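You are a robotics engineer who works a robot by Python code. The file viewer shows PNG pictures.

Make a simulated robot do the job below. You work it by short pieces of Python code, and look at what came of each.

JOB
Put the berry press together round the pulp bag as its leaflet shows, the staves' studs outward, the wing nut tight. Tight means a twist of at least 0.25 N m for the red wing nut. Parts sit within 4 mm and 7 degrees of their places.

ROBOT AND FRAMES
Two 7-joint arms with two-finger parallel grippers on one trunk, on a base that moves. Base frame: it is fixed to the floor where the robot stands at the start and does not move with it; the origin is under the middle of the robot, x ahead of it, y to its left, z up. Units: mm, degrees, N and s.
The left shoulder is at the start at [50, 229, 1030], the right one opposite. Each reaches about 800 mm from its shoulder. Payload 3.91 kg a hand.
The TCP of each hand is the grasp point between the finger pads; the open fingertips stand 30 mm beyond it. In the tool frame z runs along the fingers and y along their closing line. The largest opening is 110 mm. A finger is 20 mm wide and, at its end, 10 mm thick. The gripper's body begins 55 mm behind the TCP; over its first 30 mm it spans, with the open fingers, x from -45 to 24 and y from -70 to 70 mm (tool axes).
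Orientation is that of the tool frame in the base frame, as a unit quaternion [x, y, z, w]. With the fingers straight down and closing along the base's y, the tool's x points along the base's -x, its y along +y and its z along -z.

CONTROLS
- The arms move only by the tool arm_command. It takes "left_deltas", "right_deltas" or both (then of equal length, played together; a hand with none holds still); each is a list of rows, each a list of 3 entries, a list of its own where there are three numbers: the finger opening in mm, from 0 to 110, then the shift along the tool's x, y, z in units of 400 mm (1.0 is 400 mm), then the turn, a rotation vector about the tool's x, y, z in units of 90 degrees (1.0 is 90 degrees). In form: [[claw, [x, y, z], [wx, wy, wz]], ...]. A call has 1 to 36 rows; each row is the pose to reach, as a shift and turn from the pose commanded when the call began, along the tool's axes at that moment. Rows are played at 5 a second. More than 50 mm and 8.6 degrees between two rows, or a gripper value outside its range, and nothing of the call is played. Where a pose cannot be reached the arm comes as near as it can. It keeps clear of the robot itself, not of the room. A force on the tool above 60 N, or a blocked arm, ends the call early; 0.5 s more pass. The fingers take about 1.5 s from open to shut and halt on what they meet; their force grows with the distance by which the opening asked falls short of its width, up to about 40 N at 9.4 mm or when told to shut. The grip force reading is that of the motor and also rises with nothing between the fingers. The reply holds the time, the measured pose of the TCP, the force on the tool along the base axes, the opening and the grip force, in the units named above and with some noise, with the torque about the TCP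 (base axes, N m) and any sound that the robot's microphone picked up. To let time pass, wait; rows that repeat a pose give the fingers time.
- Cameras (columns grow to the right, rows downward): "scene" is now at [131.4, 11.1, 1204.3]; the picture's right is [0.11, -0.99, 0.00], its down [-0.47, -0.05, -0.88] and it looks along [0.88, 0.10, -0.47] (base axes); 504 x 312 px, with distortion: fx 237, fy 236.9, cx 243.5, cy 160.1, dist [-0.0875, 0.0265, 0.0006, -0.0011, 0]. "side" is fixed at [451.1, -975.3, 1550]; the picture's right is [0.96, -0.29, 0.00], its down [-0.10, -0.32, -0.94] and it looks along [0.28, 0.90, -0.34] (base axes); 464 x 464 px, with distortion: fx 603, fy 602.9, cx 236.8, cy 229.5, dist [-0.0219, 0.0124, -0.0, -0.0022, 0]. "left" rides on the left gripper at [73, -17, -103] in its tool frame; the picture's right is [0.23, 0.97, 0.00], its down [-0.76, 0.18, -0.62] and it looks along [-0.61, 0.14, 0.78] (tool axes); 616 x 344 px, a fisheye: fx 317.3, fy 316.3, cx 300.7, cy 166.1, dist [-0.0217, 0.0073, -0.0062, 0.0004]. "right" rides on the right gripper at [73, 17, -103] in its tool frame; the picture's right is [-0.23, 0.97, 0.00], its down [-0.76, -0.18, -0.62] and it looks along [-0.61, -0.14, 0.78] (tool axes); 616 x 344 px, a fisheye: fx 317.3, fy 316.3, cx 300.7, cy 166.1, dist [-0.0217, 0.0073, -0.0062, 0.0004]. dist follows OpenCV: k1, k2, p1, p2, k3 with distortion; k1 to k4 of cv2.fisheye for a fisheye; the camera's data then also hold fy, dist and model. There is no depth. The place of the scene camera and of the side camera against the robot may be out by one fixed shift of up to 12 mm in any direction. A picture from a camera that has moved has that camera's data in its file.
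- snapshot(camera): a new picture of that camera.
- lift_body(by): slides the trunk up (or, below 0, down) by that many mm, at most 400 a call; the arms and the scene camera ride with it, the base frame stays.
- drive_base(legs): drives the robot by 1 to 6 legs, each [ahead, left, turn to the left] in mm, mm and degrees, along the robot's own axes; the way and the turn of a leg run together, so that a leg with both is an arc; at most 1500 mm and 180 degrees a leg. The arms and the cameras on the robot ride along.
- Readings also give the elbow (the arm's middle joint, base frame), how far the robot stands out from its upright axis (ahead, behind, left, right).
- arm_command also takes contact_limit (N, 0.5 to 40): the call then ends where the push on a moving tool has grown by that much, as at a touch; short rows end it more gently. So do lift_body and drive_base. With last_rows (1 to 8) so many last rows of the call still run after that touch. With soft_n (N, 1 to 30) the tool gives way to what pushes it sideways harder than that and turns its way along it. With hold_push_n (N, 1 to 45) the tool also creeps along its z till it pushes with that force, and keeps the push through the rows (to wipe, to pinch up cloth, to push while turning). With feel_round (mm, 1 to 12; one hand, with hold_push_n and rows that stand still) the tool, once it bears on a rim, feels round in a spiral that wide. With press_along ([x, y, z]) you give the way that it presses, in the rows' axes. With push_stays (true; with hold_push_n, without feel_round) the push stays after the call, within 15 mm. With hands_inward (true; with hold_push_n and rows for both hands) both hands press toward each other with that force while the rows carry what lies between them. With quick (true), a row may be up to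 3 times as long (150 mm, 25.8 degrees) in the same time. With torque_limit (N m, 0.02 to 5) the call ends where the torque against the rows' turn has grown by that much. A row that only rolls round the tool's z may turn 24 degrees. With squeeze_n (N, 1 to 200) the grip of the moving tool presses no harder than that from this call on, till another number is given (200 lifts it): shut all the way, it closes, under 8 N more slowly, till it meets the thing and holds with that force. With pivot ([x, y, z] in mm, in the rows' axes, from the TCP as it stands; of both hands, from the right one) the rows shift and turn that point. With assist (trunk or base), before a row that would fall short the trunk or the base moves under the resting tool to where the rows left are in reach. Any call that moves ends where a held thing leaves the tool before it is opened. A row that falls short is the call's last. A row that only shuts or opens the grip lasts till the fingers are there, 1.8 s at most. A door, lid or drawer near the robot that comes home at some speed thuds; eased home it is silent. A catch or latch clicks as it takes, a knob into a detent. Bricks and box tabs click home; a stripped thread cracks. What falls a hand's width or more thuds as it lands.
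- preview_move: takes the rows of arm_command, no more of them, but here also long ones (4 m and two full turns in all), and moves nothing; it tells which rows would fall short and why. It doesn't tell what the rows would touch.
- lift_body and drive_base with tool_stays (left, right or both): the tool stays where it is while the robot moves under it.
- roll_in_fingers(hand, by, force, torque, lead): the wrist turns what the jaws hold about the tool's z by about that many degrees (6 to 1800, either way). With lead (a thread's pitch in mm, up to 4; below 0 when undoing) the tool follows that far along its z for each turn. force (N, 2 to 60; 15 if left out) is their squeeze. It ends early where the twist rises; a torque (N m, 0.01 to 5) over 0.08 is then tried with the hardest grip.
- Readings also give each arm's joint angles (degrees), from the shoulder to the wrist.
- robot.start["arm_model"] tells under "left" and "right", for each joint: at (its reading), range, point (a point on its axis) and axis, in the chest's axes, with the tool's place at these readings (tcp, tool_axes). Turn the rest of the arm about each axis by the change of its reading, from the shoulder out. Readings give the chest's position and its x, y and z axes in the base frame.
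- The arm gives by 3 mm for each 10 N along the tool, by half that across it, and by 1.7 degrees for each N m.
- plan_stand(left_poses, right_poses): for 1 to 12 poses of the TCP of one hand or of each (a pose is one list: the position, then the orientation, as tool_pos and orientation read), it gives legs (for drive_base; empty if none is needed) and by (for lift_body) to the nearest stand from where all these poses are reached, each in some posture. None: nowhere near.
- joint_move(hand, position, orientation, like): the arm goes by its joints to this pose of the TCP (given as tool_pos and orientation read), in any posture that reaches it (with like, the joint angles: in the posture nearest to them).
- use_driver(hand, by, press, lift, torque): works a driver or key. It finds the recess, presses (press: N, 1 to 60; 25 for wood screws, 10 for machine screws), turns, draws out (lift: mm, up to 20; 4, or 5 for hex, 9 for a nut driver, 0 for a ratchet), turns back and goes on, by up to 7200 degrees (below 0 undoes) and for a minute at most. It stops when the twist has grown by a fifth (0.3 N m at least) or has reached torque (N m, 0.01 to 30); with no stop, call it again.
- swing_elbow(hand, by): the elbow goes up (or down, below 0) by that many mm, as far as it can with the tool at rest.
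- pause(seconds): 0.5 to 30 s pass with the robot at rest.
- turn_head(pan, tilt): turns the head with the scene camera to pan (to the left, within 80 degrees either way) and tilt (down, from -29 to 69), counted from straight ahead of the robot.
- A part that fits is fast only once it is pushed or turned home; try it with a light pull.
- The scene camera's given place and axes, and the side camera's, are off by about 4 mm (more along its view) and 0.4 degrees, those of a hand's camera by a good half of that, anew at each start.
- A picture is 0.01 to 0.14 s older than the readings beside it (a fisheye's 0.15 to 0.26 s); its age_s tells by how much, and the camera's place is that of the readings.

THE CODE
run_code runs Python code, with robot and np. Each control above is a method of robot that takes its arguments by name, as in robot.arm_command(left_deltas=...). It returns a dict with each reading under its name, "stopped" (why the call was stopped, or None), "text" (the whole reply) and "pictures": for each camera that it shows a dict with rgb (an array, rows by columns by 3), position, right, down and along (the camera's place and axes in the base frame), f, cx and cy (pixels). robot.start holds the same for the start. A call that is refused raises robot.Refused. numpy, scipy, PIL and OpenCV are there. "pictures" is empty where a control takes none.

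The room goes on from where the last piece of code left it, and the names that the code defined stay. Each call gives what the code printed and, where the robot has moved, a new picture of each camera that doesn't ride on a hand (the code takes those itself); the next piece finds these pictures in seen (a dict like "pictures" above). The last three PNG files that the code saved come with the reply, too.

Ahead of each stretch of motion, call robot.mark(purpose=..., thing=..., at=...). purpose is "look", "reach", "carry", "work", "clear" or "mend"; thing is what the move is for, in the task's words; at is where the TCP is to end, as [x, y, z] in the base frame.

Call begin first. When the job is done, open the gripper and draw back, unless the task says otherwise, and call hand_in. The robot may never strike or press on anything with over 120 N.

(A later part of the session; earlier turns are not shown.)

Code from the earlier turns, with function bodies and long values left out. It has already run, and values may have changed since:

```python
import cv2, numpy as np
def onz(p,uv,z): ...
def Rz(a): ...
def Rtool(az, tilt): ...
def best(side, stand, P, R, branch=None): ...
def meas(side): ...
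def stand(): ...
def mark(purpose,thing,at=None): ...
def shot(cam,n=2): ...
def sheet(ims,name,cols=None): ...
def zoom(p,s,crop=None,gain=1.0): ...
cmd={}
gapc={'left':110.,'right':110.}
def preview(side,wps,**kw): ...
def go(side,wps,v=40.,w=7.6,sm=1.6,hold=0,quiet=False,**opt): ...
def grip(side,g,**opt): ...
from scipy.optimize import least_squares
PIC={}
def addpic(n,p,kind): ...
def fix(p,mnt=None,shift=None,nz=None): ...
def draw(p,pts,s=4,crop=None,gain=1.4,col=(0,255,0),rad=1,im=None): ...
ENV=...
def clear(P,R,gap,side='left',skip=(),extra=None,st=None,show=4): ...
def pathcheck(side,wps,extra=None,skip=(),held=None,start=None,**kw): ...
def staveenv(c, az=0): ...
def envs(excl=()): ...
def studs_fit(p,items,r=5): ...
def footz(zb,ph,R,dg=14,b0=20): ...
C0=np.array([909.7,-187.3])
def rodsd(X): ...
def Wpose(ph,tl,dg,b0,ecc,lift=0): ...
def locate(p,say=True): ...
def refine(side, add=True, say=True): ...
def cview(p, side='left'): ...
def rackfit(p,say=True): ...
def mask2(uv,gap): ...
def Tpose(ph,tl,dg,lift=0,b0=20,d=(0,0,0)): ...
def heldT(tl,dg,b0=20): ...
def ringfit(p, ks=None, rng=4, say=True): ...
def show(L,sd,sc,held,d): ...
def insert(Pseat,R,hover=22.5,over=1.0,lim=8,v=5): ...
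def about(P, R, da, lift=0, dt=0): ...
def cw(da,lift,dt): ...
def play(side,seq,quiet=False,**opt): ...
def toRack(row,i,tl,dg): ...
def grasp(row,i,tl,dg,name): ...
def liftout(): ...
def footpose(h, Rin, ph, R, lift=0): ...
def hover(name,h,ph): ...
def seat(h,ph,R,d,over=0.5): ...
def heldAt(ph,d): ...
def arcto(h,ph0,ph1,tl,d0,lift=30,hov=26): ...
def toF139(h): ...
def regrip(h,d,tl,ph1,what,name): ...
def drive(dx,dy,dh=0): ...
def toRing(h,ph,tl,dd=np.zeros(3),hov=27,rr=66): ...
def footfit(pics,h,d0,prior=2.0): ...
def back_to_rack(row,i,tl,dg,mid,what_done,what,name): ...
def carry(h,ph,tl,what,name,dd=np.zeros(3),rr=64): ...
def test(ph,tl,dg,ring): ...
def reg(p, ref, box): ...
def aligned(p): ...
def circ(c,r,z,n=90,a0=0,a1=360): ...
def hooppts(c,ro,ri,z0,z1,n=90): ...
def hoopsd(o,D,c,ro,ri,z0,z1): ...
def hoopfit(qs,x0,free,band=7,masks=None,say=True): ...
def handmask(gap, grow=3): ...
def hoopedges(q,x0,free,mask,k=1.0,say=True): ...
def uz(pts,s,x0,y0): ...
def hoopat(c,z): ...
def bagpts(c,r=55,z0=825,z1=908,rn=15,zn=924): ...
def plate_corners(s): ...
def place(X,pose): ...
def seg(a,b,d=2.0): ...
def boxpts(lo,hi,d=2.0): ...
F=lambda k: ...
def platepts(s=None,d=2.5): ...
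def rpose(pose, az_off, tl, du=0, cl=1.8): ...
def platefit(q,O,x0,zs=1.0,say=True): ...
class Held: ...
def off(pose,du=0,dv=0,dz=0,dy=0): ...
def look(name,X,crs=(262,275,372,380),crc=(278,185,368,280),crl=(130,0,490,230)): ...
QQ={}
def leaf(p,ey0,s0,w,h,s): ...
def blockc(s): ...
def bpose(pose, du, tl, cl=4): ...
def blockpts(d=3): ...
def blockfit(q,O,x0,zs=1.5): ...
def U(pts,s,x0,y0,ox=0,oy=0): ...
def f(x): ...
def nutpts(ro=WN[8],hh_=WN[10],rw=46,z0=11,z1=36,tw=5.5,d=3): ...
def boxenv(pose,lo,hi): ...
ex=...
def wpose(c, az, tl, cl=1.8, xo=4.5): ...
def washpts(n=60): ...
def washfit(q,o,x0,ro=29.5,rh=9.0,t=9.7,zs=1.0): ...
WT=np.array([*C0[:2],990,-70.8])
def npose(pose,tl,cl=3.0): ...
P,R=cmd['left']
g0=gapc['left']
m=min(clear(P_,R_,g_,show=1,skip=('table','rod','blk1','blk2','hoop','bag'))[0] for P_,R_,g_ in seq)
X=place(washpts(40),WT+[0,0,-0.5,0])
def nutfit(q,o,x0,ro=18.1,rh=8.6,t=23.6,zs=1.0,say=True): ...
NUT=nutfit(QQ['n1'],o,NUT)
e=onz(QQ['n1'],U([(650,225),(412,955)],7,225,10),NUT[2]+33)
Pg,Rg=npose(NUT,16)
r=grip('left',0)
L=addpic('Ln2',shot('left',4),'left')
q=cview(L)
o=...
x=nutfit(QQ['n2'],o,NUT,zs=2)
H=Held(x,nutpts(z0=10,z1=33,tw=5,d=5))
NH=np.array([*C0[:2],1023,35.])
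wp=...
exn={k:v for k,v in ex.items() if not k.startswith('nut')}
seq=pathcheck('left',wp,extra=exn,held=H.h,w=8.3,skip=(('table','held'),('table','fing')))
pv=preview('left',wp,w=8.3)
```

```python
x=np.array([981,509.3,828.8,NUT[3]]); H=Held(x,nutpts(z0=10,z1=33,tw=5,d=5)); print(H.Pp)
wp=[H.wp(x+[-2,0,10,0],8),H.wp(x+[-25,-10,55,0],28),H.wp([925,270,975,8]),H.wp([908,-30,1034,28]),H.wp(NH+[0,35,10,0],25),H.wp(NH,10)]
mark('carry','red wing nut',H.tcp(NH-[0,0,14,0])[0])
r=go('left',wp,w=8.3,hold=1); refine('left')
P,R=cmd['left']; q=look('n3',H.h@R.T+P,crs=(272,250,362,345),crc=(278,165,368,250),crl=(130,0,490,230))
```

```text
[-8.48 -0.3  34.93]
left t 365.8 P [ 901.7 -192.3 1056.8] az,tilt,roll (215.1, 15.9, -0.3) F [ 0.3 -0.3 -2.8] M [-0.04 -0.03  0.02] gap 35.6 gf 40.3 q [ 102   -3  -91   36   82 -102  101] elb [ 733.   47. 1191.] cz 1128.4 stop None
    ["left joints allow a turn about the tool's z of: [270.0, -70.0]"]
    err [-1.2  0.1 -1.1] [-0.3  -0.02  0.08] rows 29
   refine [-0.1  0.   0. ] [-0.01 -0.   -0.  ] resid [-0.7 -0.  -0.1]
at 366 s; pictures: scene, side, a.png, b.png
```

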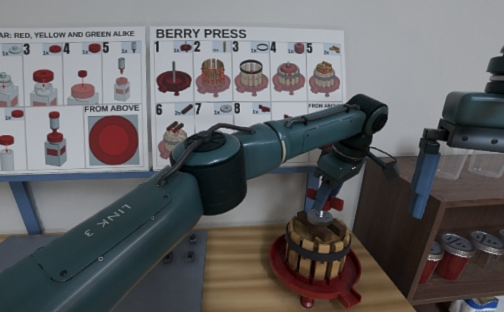

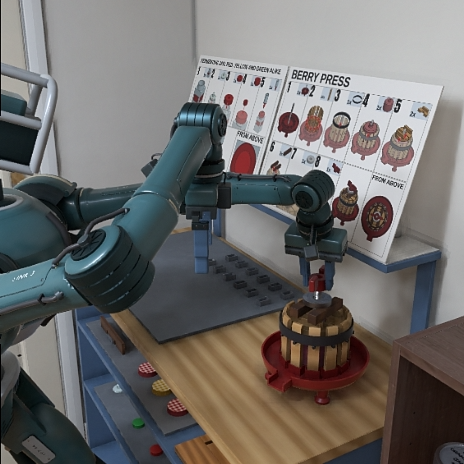

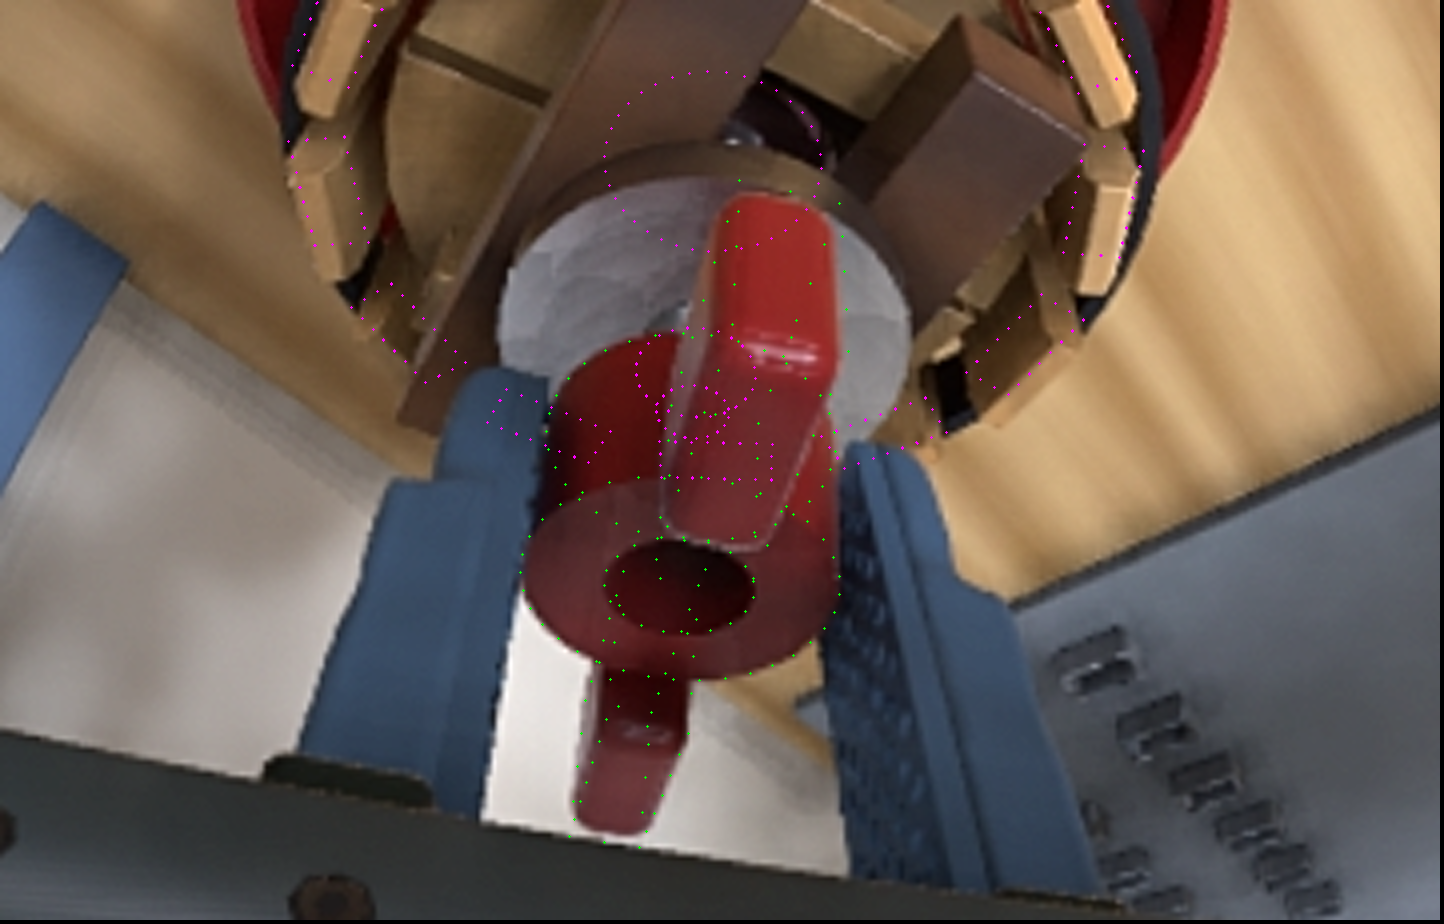

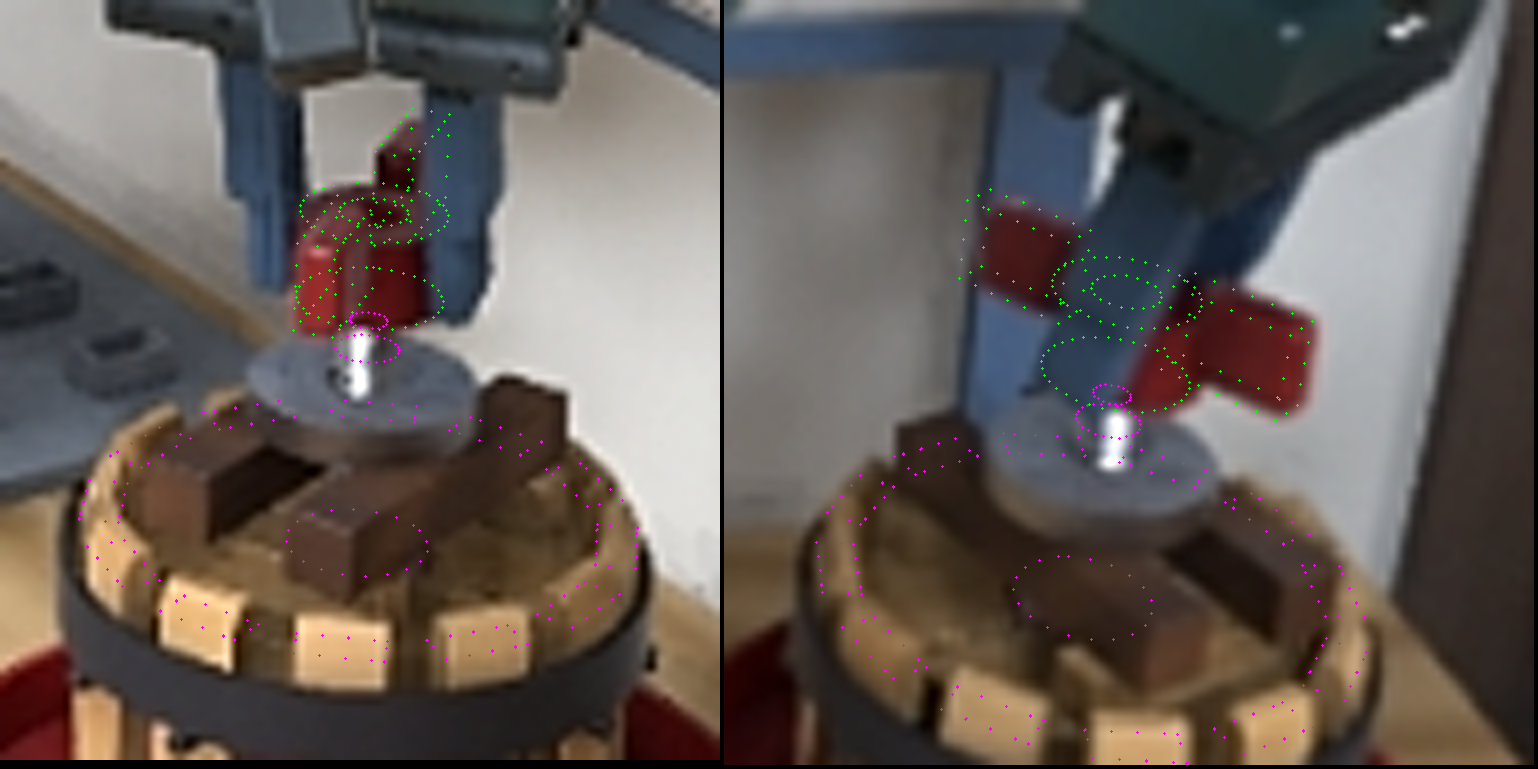

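```python
q=QQ['n3']
xw=washfit(q,dict(wt=U([(497,325),(520,258),(590,200),(690,176),(860,235),(911,335),(885,412)],4,130,0),wb=U([(600,170),(700,140),(810,160)],4,130,0)),np.array([*C0[:2],990,0]),zs=2)
P,R=cmd['left']; Rp=R@H.Rp.T; now=np.r_[P-Rp@H.Pp,np.degrees(np.arctan2(Rp[1,0],Rp[0,0]))]; print(now)
s=shot('scene',8); sd_=shot('side',8)
sheet([zoom(s,16,(298,178,350,228),1.6),zoom(sd_,16,(295,258,342,308),1.6)],'a.png')
```

```text
washer [ 912.5 -183.4  988.5] 0.71
[ 909.61 -187.3  1023.04   35.  ]
at 366 s; pictures: a.png
```

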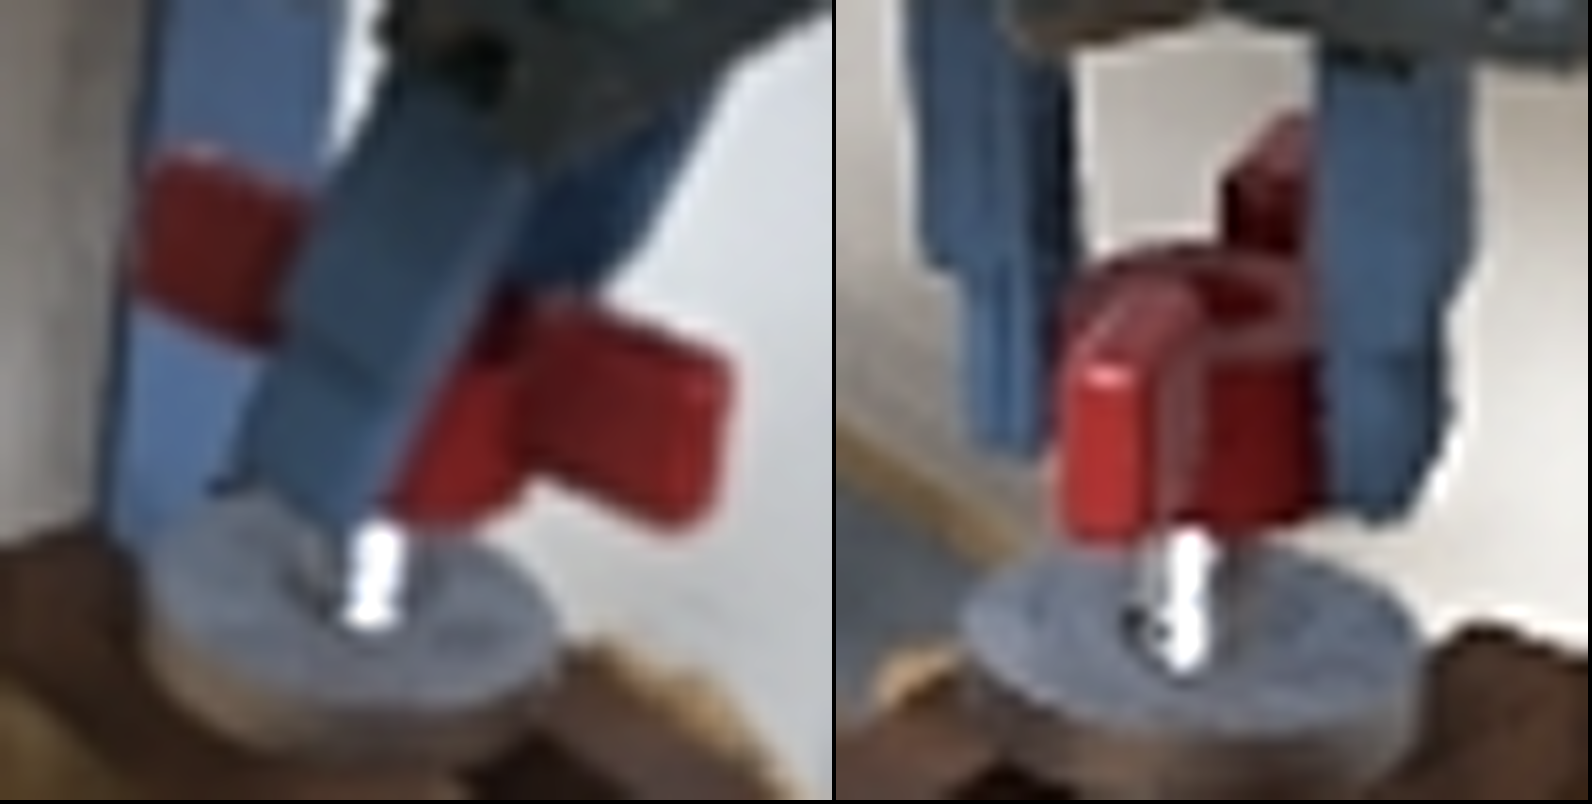

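```python
NC=np.array([C0[0]+2.2,C0[1]+2.2,0,35.])
r=go('left',[H.wp(NC+[0,0,1020,0],3),H.wp(NC+[0,0,1003,0],2.5)],sm=0.8,contact_limit=6)
print(r['text'][:900])
P,R=cmd['left']; Rp=R@H.Rp.T; print('nut cmd',P-Rp@H.Pp); q=look('n4',H.h@R.T+P,crs=(272,250,362,345),crc=(278,165,368,250),crl=(130,0,490,230))
```

```text
left t 367.7 P [ 905.6 -190.1 1051.1] az,tilt,roll (215.1, 16.0, -0.2) F [-0.9 -0.1 -3.2] M [0.04 0.06 0.  ] gap 35.6 gf 40.8 q [ 101   -2  -91   37   82 -102  101] elb [ 738.   47. 1187.] cz 1128.2 stop stopped in row 7 (left hand): the force on the tool changed by as much as was asked; the commanded pose now lies on the row's line, as far along as the tool got
    ["left joints allow a turn about the tool's z of: [270.0, -70.0]", "stopped in row 7 (left hand): the force on the tool changed by as much as was asked; the commanded pose now lies on the row's line, as far along as the tool got"]
time: 367.7
left_tool_pos: [925.2, 16.9, 1051.1]
left_orientation: [-0.403, 0.904, 0.055, 0.128]
left_force: [-0.9, -0.3, -3.2]
left_moment: [0.03, 0.07, 0.0]
left_finger_gap: 35.6
left_grip_force: 40.8
left_joint angles: [101.1, -1.9, -90.6, 36.6, 81.6, -101.7, 101.4]
left_elbow: [709.2, 210.7, 1187.4]
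right_tool_pos: [669.7, -85.3, 1192.6]
right_orientation: [0.15, 0.989, 0.001, -0.001]
right_force: [-0.2, 0.1, -0.5]
right_moment: [0.0, -0.01, 0.02]
right_finger_gap: 110.1
right_grip_force: 0.0
right_joint angles: [114.5, 26.7, -74.8, 91.2, -65.4, 114.2, -107.1]
right_elbow: [502.9, -295.9, 1252.7]
left joints allow a turn about the tool's z of: [270.0, -70.0]
trunk travel left (down, up): [-348.0, 155.0]
robot x, y, heading: [312.0, 128.3, -17.2]
stands out: [673.0, 295.0, 295.0, 418.0]
chest position: [311.6, 128.9, 1128.2]
chest axes: [[0.9553, -0.2956, -0.0002], [0.2956, 0.9553, 0.
nut cmd [ 911.9  -185.1  1016.16]
at 368 s; pictures: scene, side, a.png, b.png
```

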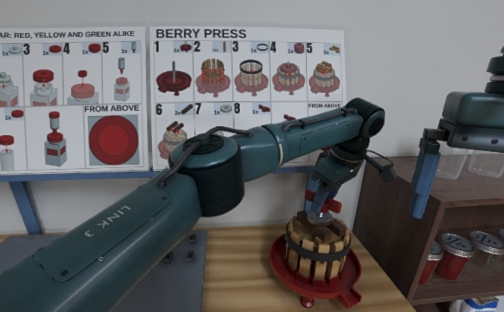

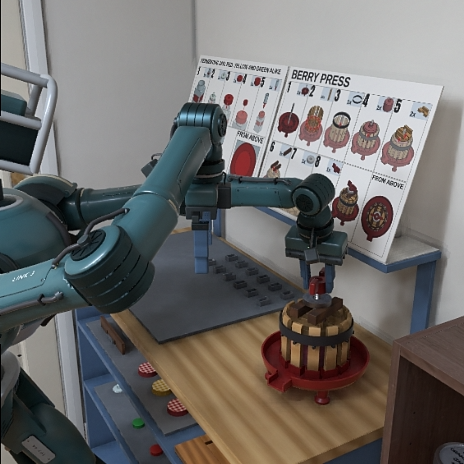

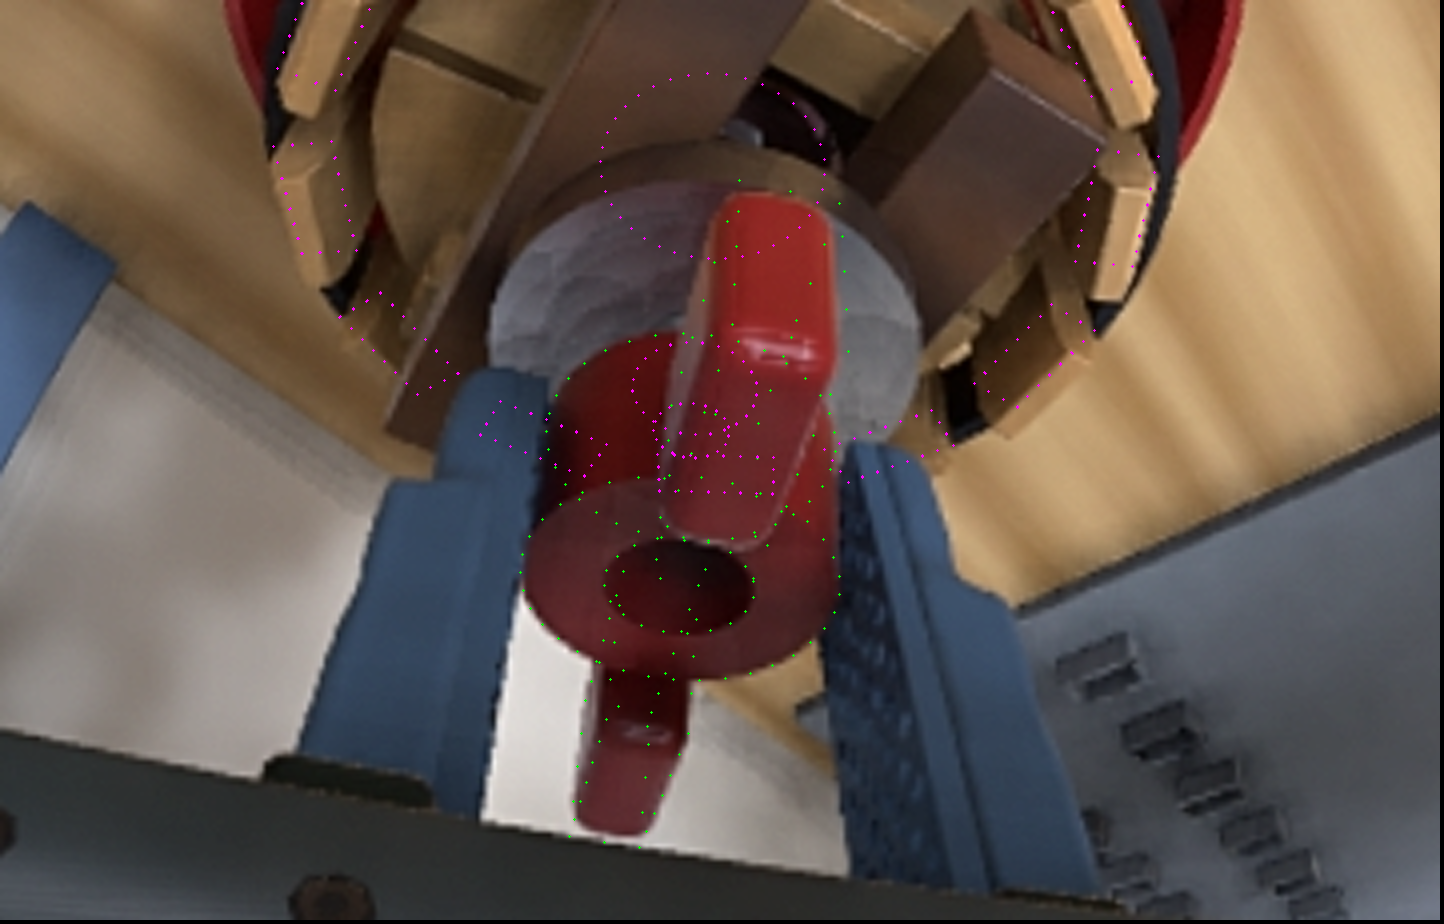

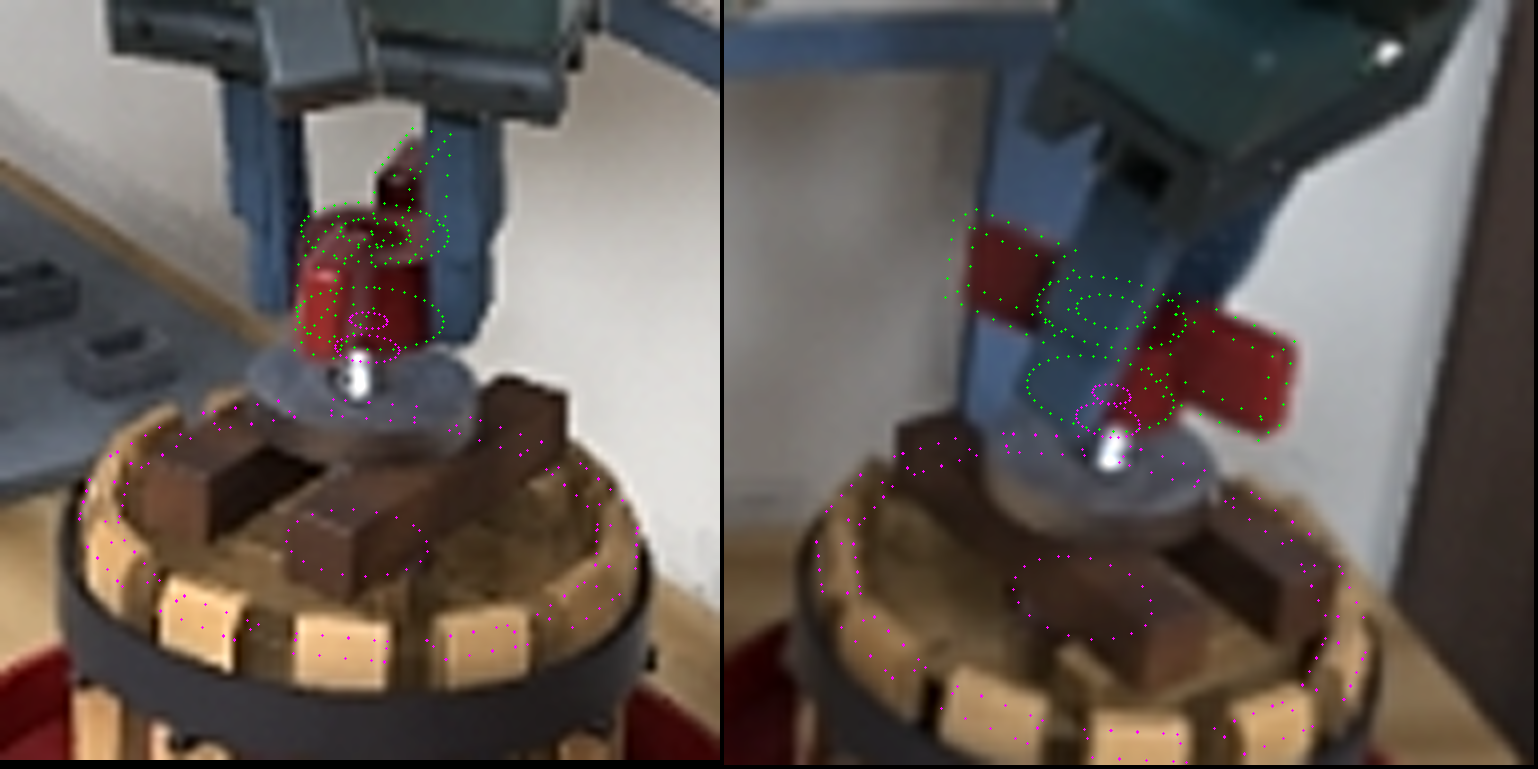

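```python
print(r['text'][900:])
q=QQ['n4']
xw=washfit(q,dict(wt=U([(489,338),(520,255),(590,207),(700,181),(865,245),(922,345),(890,428)],4,130,0),wb=U([(590,172),(700,141),(820,163)],4,130,0)),np.array([*C0[:2],990,0]),zs=2)
s=shot('scene',10); sd_=shot('side',10)
sheet([zoom(s,16,(298,178,350,228),1.6),zoom(sd_,16,(295,258,342,308),1.6)],'a.png')
sheet([draw(q,place(washpts(60),xw),6,(235,25,385,160),1.6)],'b.png')
```

```text
0001], [0.0002, -0.0001, 1.0]]
head pan, tilt: [25.0, 20.0]
stopped in row 7 (left hand): the force on the tool changed by as much as was asked; the commanded pose now lies on the row's line, as far along as the tool got
washer [ 912.1 -183.6  988.7] 0.94
at 368 s; pictures: a.png, b.png
```

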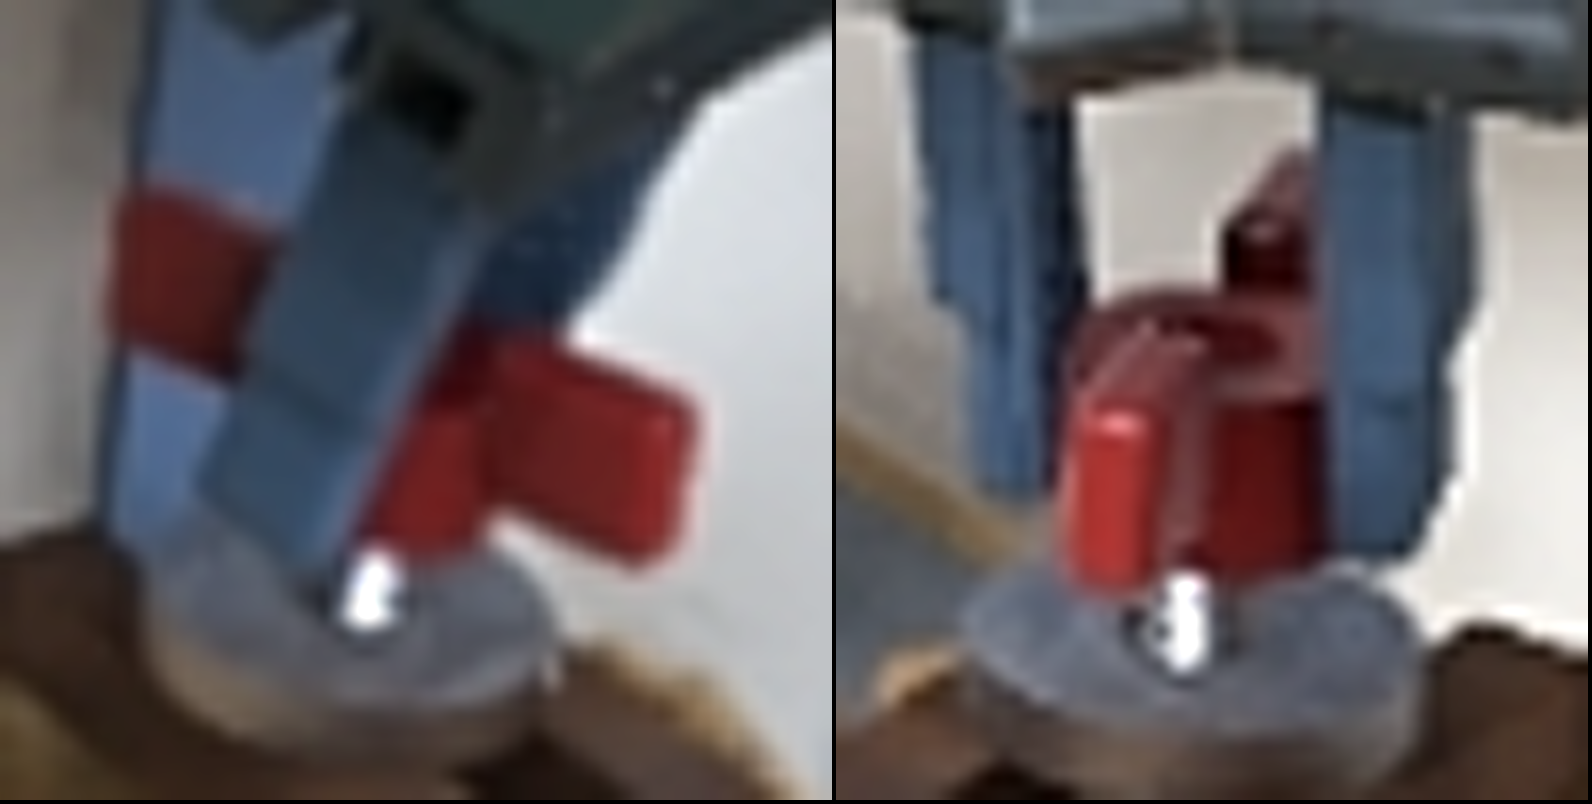

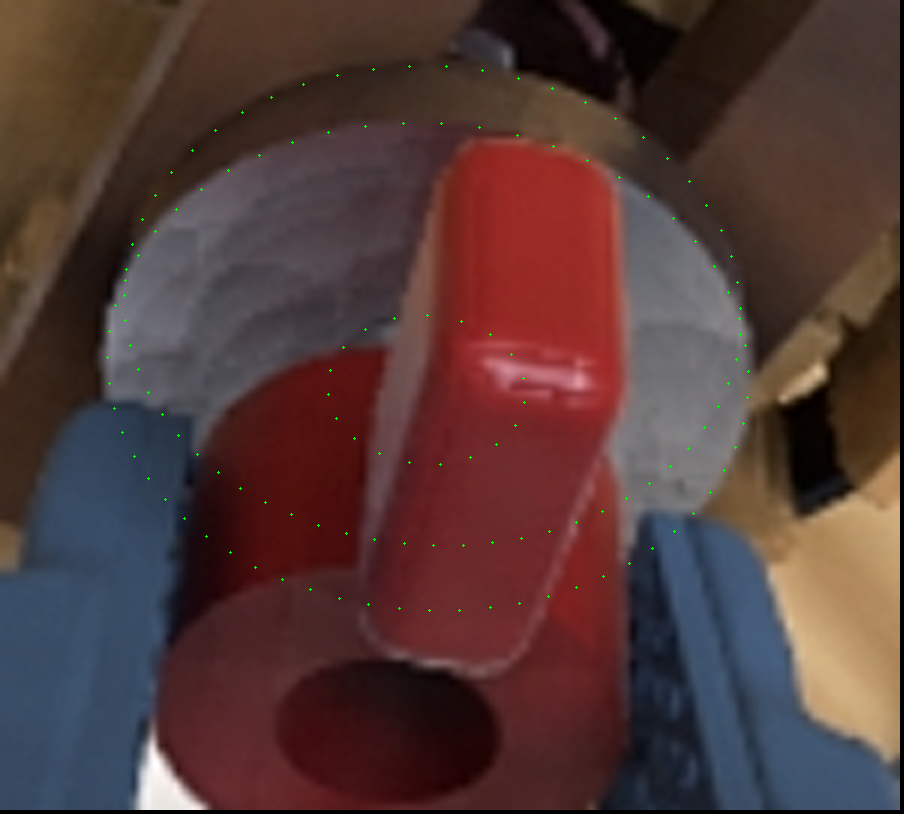

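```python
def spin(c,deg,step=8.0,dz=0,**opt):
    # turn the tool about the upright line through c (clockwise from above for deg>0)
    P,R=cmd['left']; n=int(np.ceil(abs(deg)/step)); c=np.r_[c[:2],P[2]]
    seq=[(c+Rz(-deg*u)@(P-c)+[0,0,dz*u],Rz(-deg*u)@R,gapc['left']) for u in np.arange(1,n+1)/n]
    return play('left',seq,**opt)
P,R=cmd['left']; Rp=R@H.Rp.T; cax=P-Rp@(H.Pp+[0.5,0,0]); print(cax, np.array(meas('left')[0]))
mark('work','red wing nut',P-[0,0,2])
Pbefore=(P.copy(),R.copy())
r=spin(cax,64,hold_push_n=3,press_along=[float(v) for v in R.T@np.array([0,0,-1.])],torque_limit=0.3)
print(r['text'][-500:])
P,R=cmd['left']; Rp=R@H.Rp.T; print('nut',P-Rp@H.Pp); q=look('n5',H.h@R.T+P,crs=(272,250,362,345),crc=(278,165,368,250),crl=(130,0,490,230))
```

```text
[ 911.49 -185.39 1016.16] [ 905.62 -190.08 1051.1 ]
left t 369.8 P [ 905.  -184.2 1050.3] az,tilt,roll (150.7, 15.9, -0.1) F [ 3.6 -4.   0.1] M [0.05 0.03 0.03] gap 35.6 gf 40.0 q [ 98  14 -84  62  82 -90  48] elb [ 781.  130. 1176.] cz 1128.4 stop None
    ["left joints allow a turn about the tool's z of: [220.0, -120.0]"]
t_finger_gap: 110.1
right_grip_force: 0.0
right_joint angles: [114.5, 26.7, -74.9, 91.2, -65.4, 114.2, -107.1]
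right_elbow: [502.9, -295.9, 1252.7]
left joints allow a turn about the tool's z of: [220.0, -120.0]
trunk travel left (down, up): [-348.0, 155.0]
robot x, y, heading: [312.0, 128.3, -17.2]
stands out: [643.0, 295.0, 353.0, 419.0]
chest position: [311.9, 128.6, 1128.4]
chest axes: [[0.9553, -0.2956, -0.0006], [0.2956, 0.9553, 0.0002], [0.0005, -0.0004, 1.0]]
head pan, tilt: [25.0, 20.0]
nut [ 912.48 -188.13 1015.35]
at 370 s; pictures: scene, side, a.png, b.png
```

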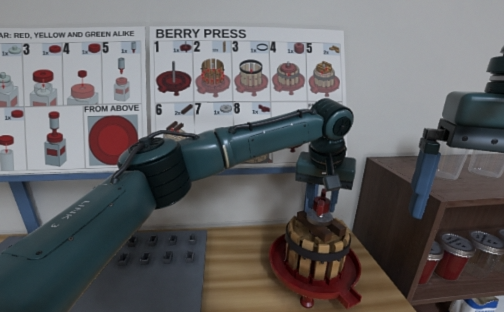

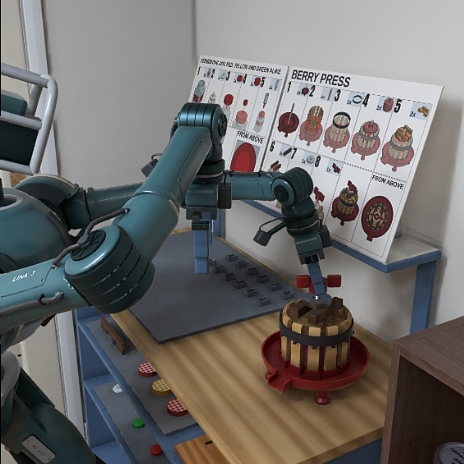

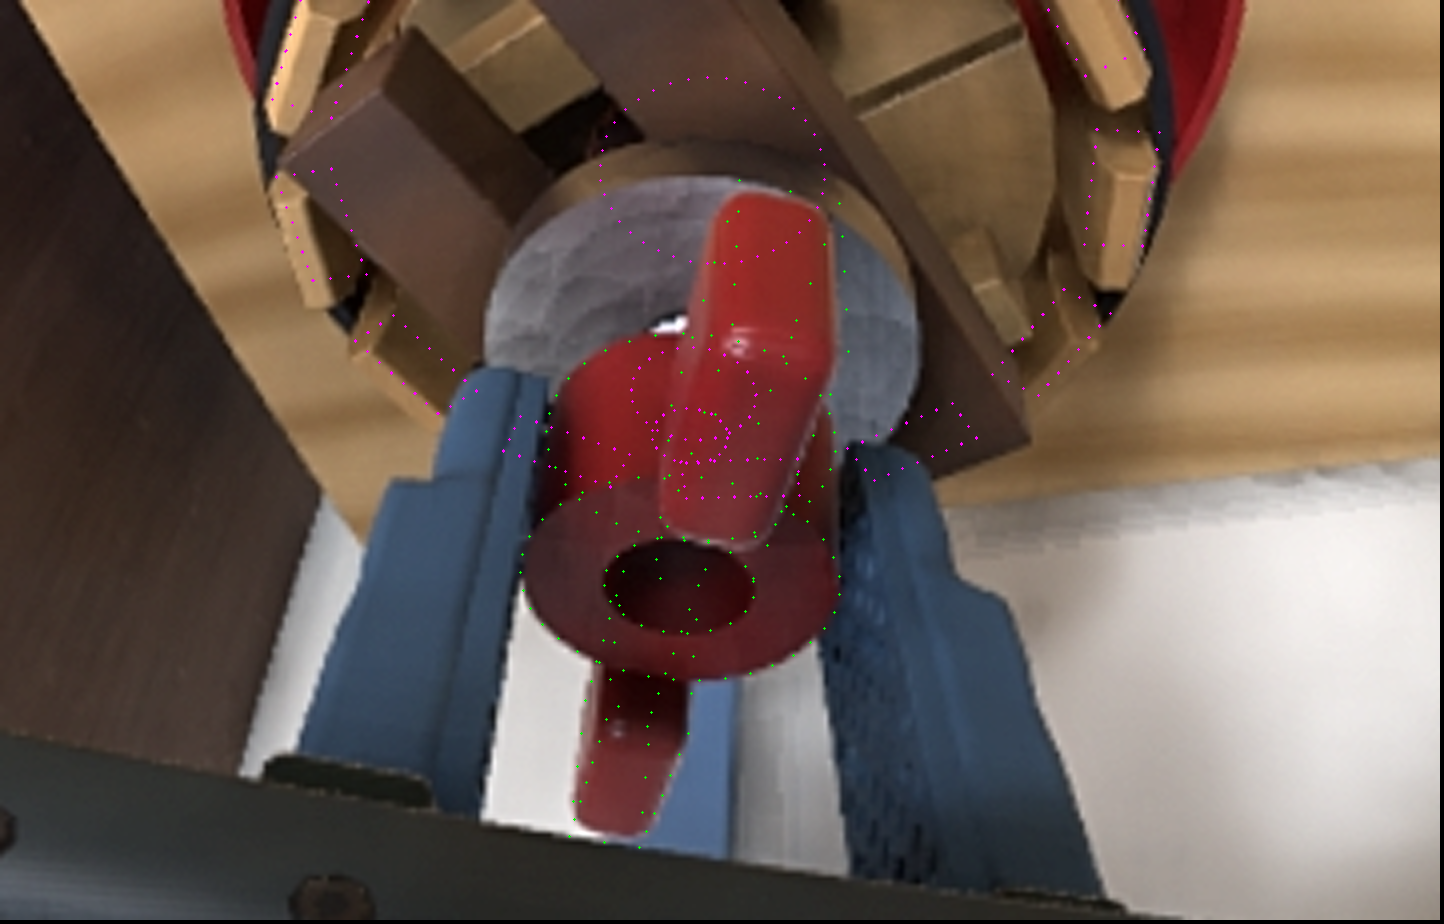

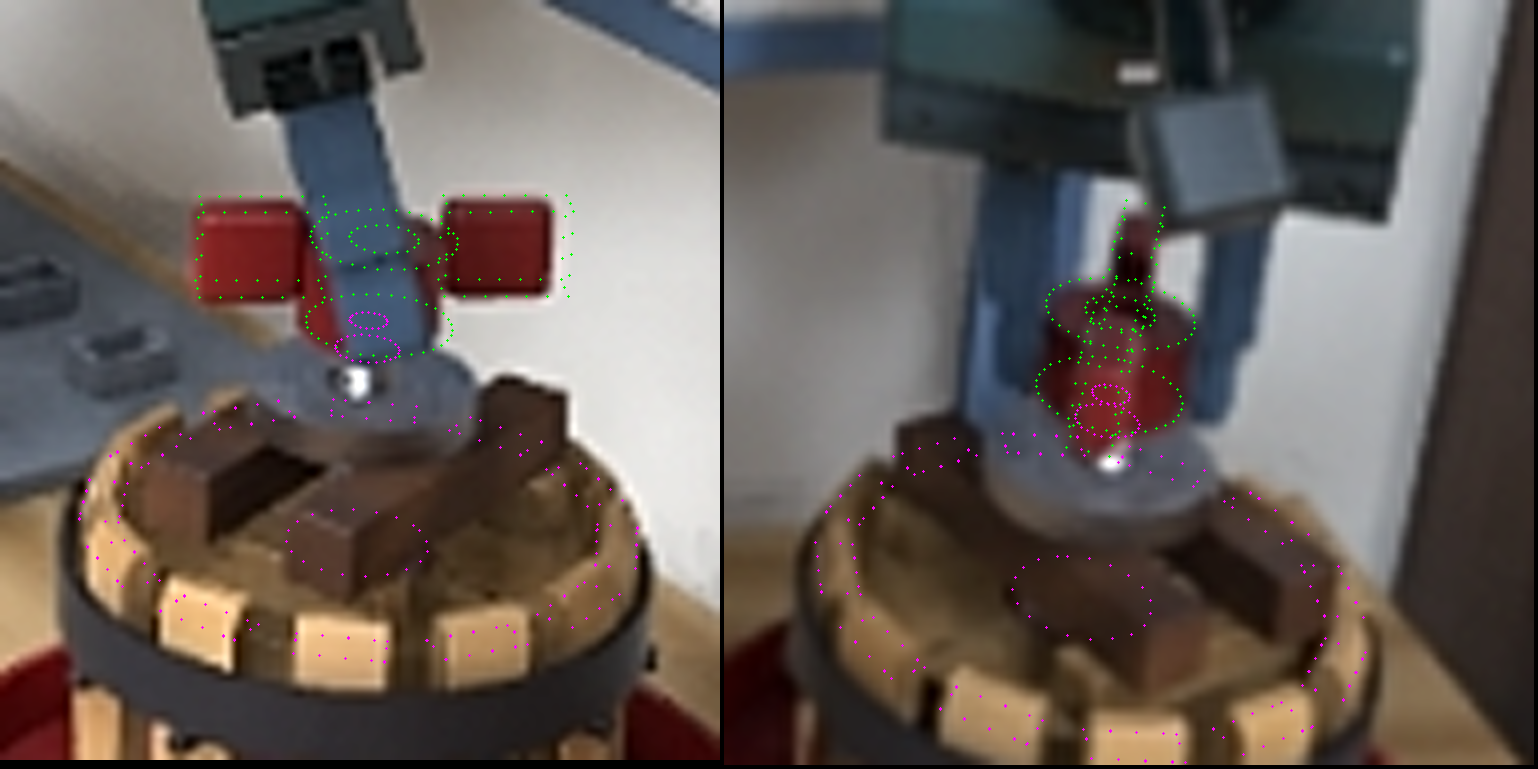

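```python
P,R=cmd['left']; az0=np.degrees(np.arctan2(-R[1,2],-R[0,2])); print(az0,P)
cax=P-5.7*np.array([np.cos(np.radians(az0)),np.sin(np.radians(az0)),0]); print(cax)
n=10; deg=az0-72
seq=[(cax+Rz(-deg*u)@(P-cax)+np.array([0.8,-0.8,0])*min(1,3*u),Rz(-deg*u)@R,gapc['left']) for u in np.arange(1,n+1)/n]
print(clear(seq[-1][0],seq[-1][1],44,show=3,skip=('rod',)))
r=play('left',seq,hold_push_n=3,press_along=[float(v) for v in R.T@np.array([0,0,-1.])],torque_limit=0.3)
H.Pp[0]=-5.8
P,R=cmd['left']; Rp=R@H.Rp.T; xn=np.r_[P-Rp@H.Pp,np.degrees(np.arctan2(Rp[1,0],Rp[0,0]))]; print('nut',xn)
q=look('n6',place(nutpts(rw=44.5,z0=8,z1=33,tw=5,d=4),xn),crs=(272,250,362,345),crc=(278,165,368,250),crl=(130,0,490,230))
```

```text
150.1978771945024 [ 905.02 -184.19 1050.3 ]
[ 909.97 -187.03 1050.3 ]
[(16.7, 'body', 'leaflet'), (17.4, 'body', 'shelf'), (19.1, 'fing', 'washer')]
left t 372.2 P [ 912.7 -180.8 1048.6] az,tilt,roll (72.8, 15.9, -0.1) F [ 3.6 -2.8 -0.6] M [0.04 0.06 0.07] gap 35.6 gf 39.9 q [ 94  13 -74  47  92 -94 -42] elb [ 779.  120. 1157.] cz 1128.4 stop None
    ["left joints allow a turn about the tool's z of: [130.0, -210.0]"]
nut [ 911.19 -186.34 1013.65 -107.17]
at 372 s; pictures: scene, side, a.png, b.png
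```

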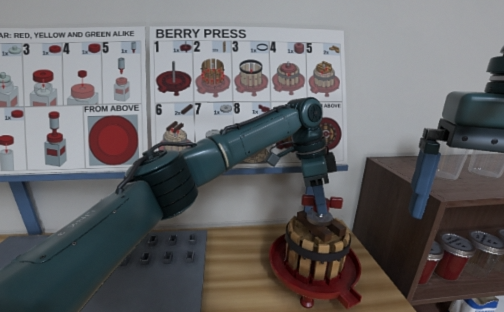

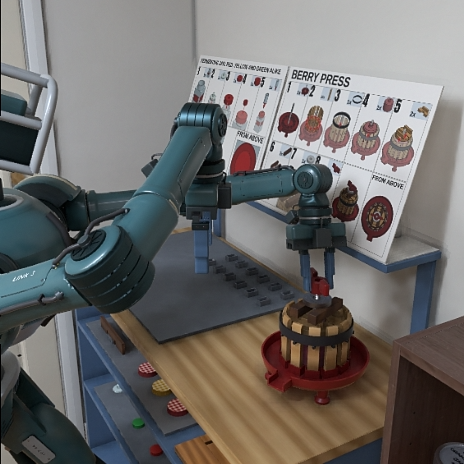

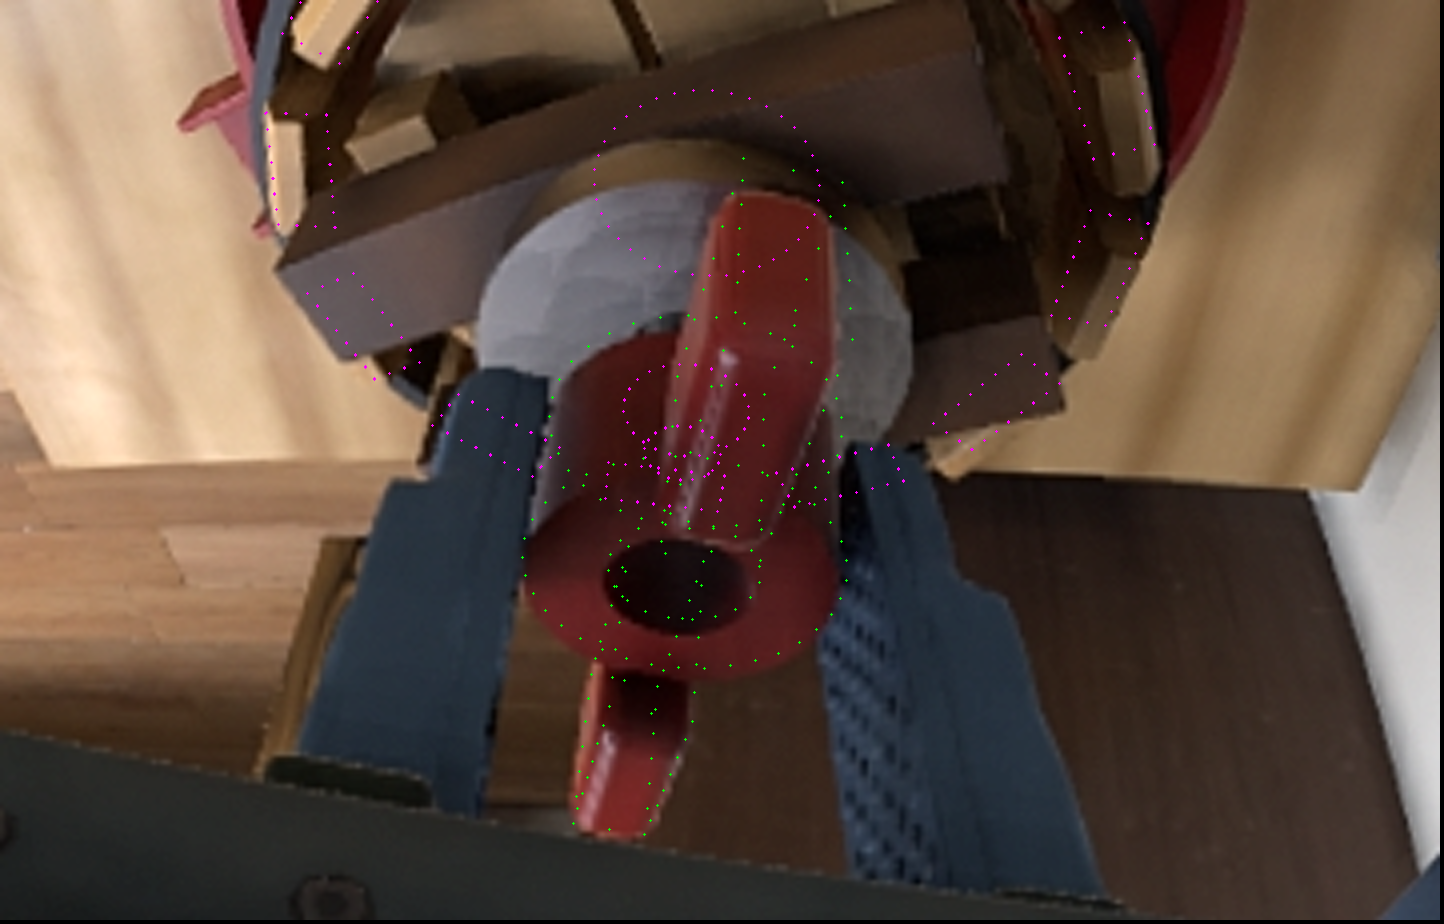

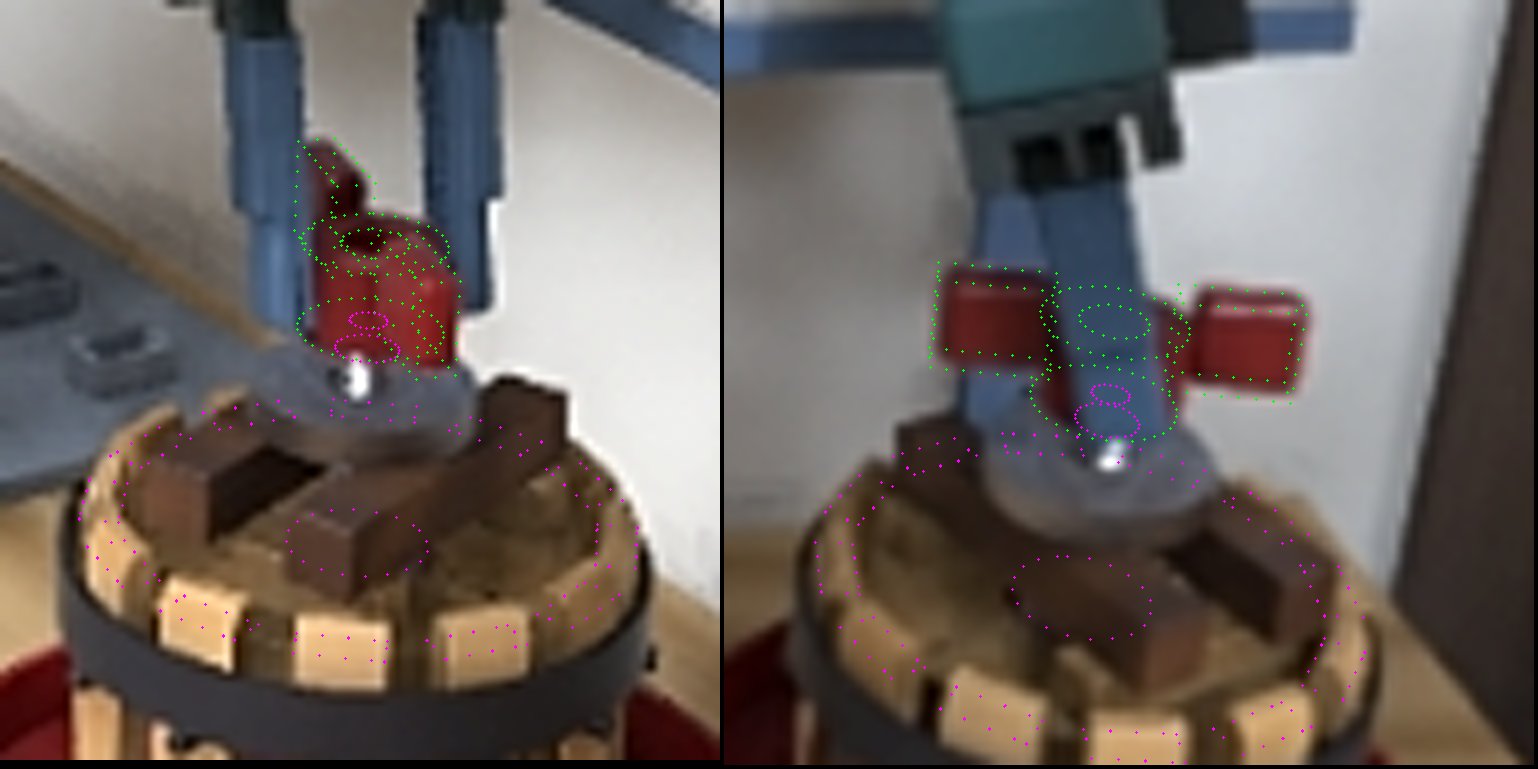

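```python
P,R=cmd['left']
r=play('left',[(P+[0.3,-0.3,1.2],R,0),(P+[0.5,-0.5,2.4],R,0),(P+[0.5,-0.5,2.4],R,0),(P+[0.5,-0.5,2.4],R,0)])
print(r['text'][:420])
```

```text
left t 373.0 P [ 912.7 -180.8 1048.6] az,tilt,roll (72.7, 16.0, -0.4) F [ 1.  -3.3 -2.3] M [ 0.07 -0.02  0.05] gap 35.6 gf 39.8 q [ 94  13 -74  47  92 -94 -42] elb [ 783.  119. 1156.] cz 1128.3 stop None
    ["left joints allow a turn about the tool's z of: [130.0, -210.0]"]
time: 373.0
left_tool_pos: [930.0, 27.5, 1048.6]
left_orientation: [0.726, 0.673, -0.104, 0.092]
left_force: [1.7, -3.0, -2.3]
left_mean force: [2.01, -2.31, -2.12]
left_moment: [0.07, 0.0, 0.05]
left_finger_gap: 35.6
left_grip_force: 39.8
left_joint angles: [94.2, 13.0, -73.8, 46.9, 92.2, -93.6, -42.1]
left_elbow: [736.7, 290.8, 1155.5]
right_tool_pos: [669.9, -85.4, 1192.6]
right_orientation: [0.15, 0.989, 0.001, -
at 373 s; pictures: scene, side
```

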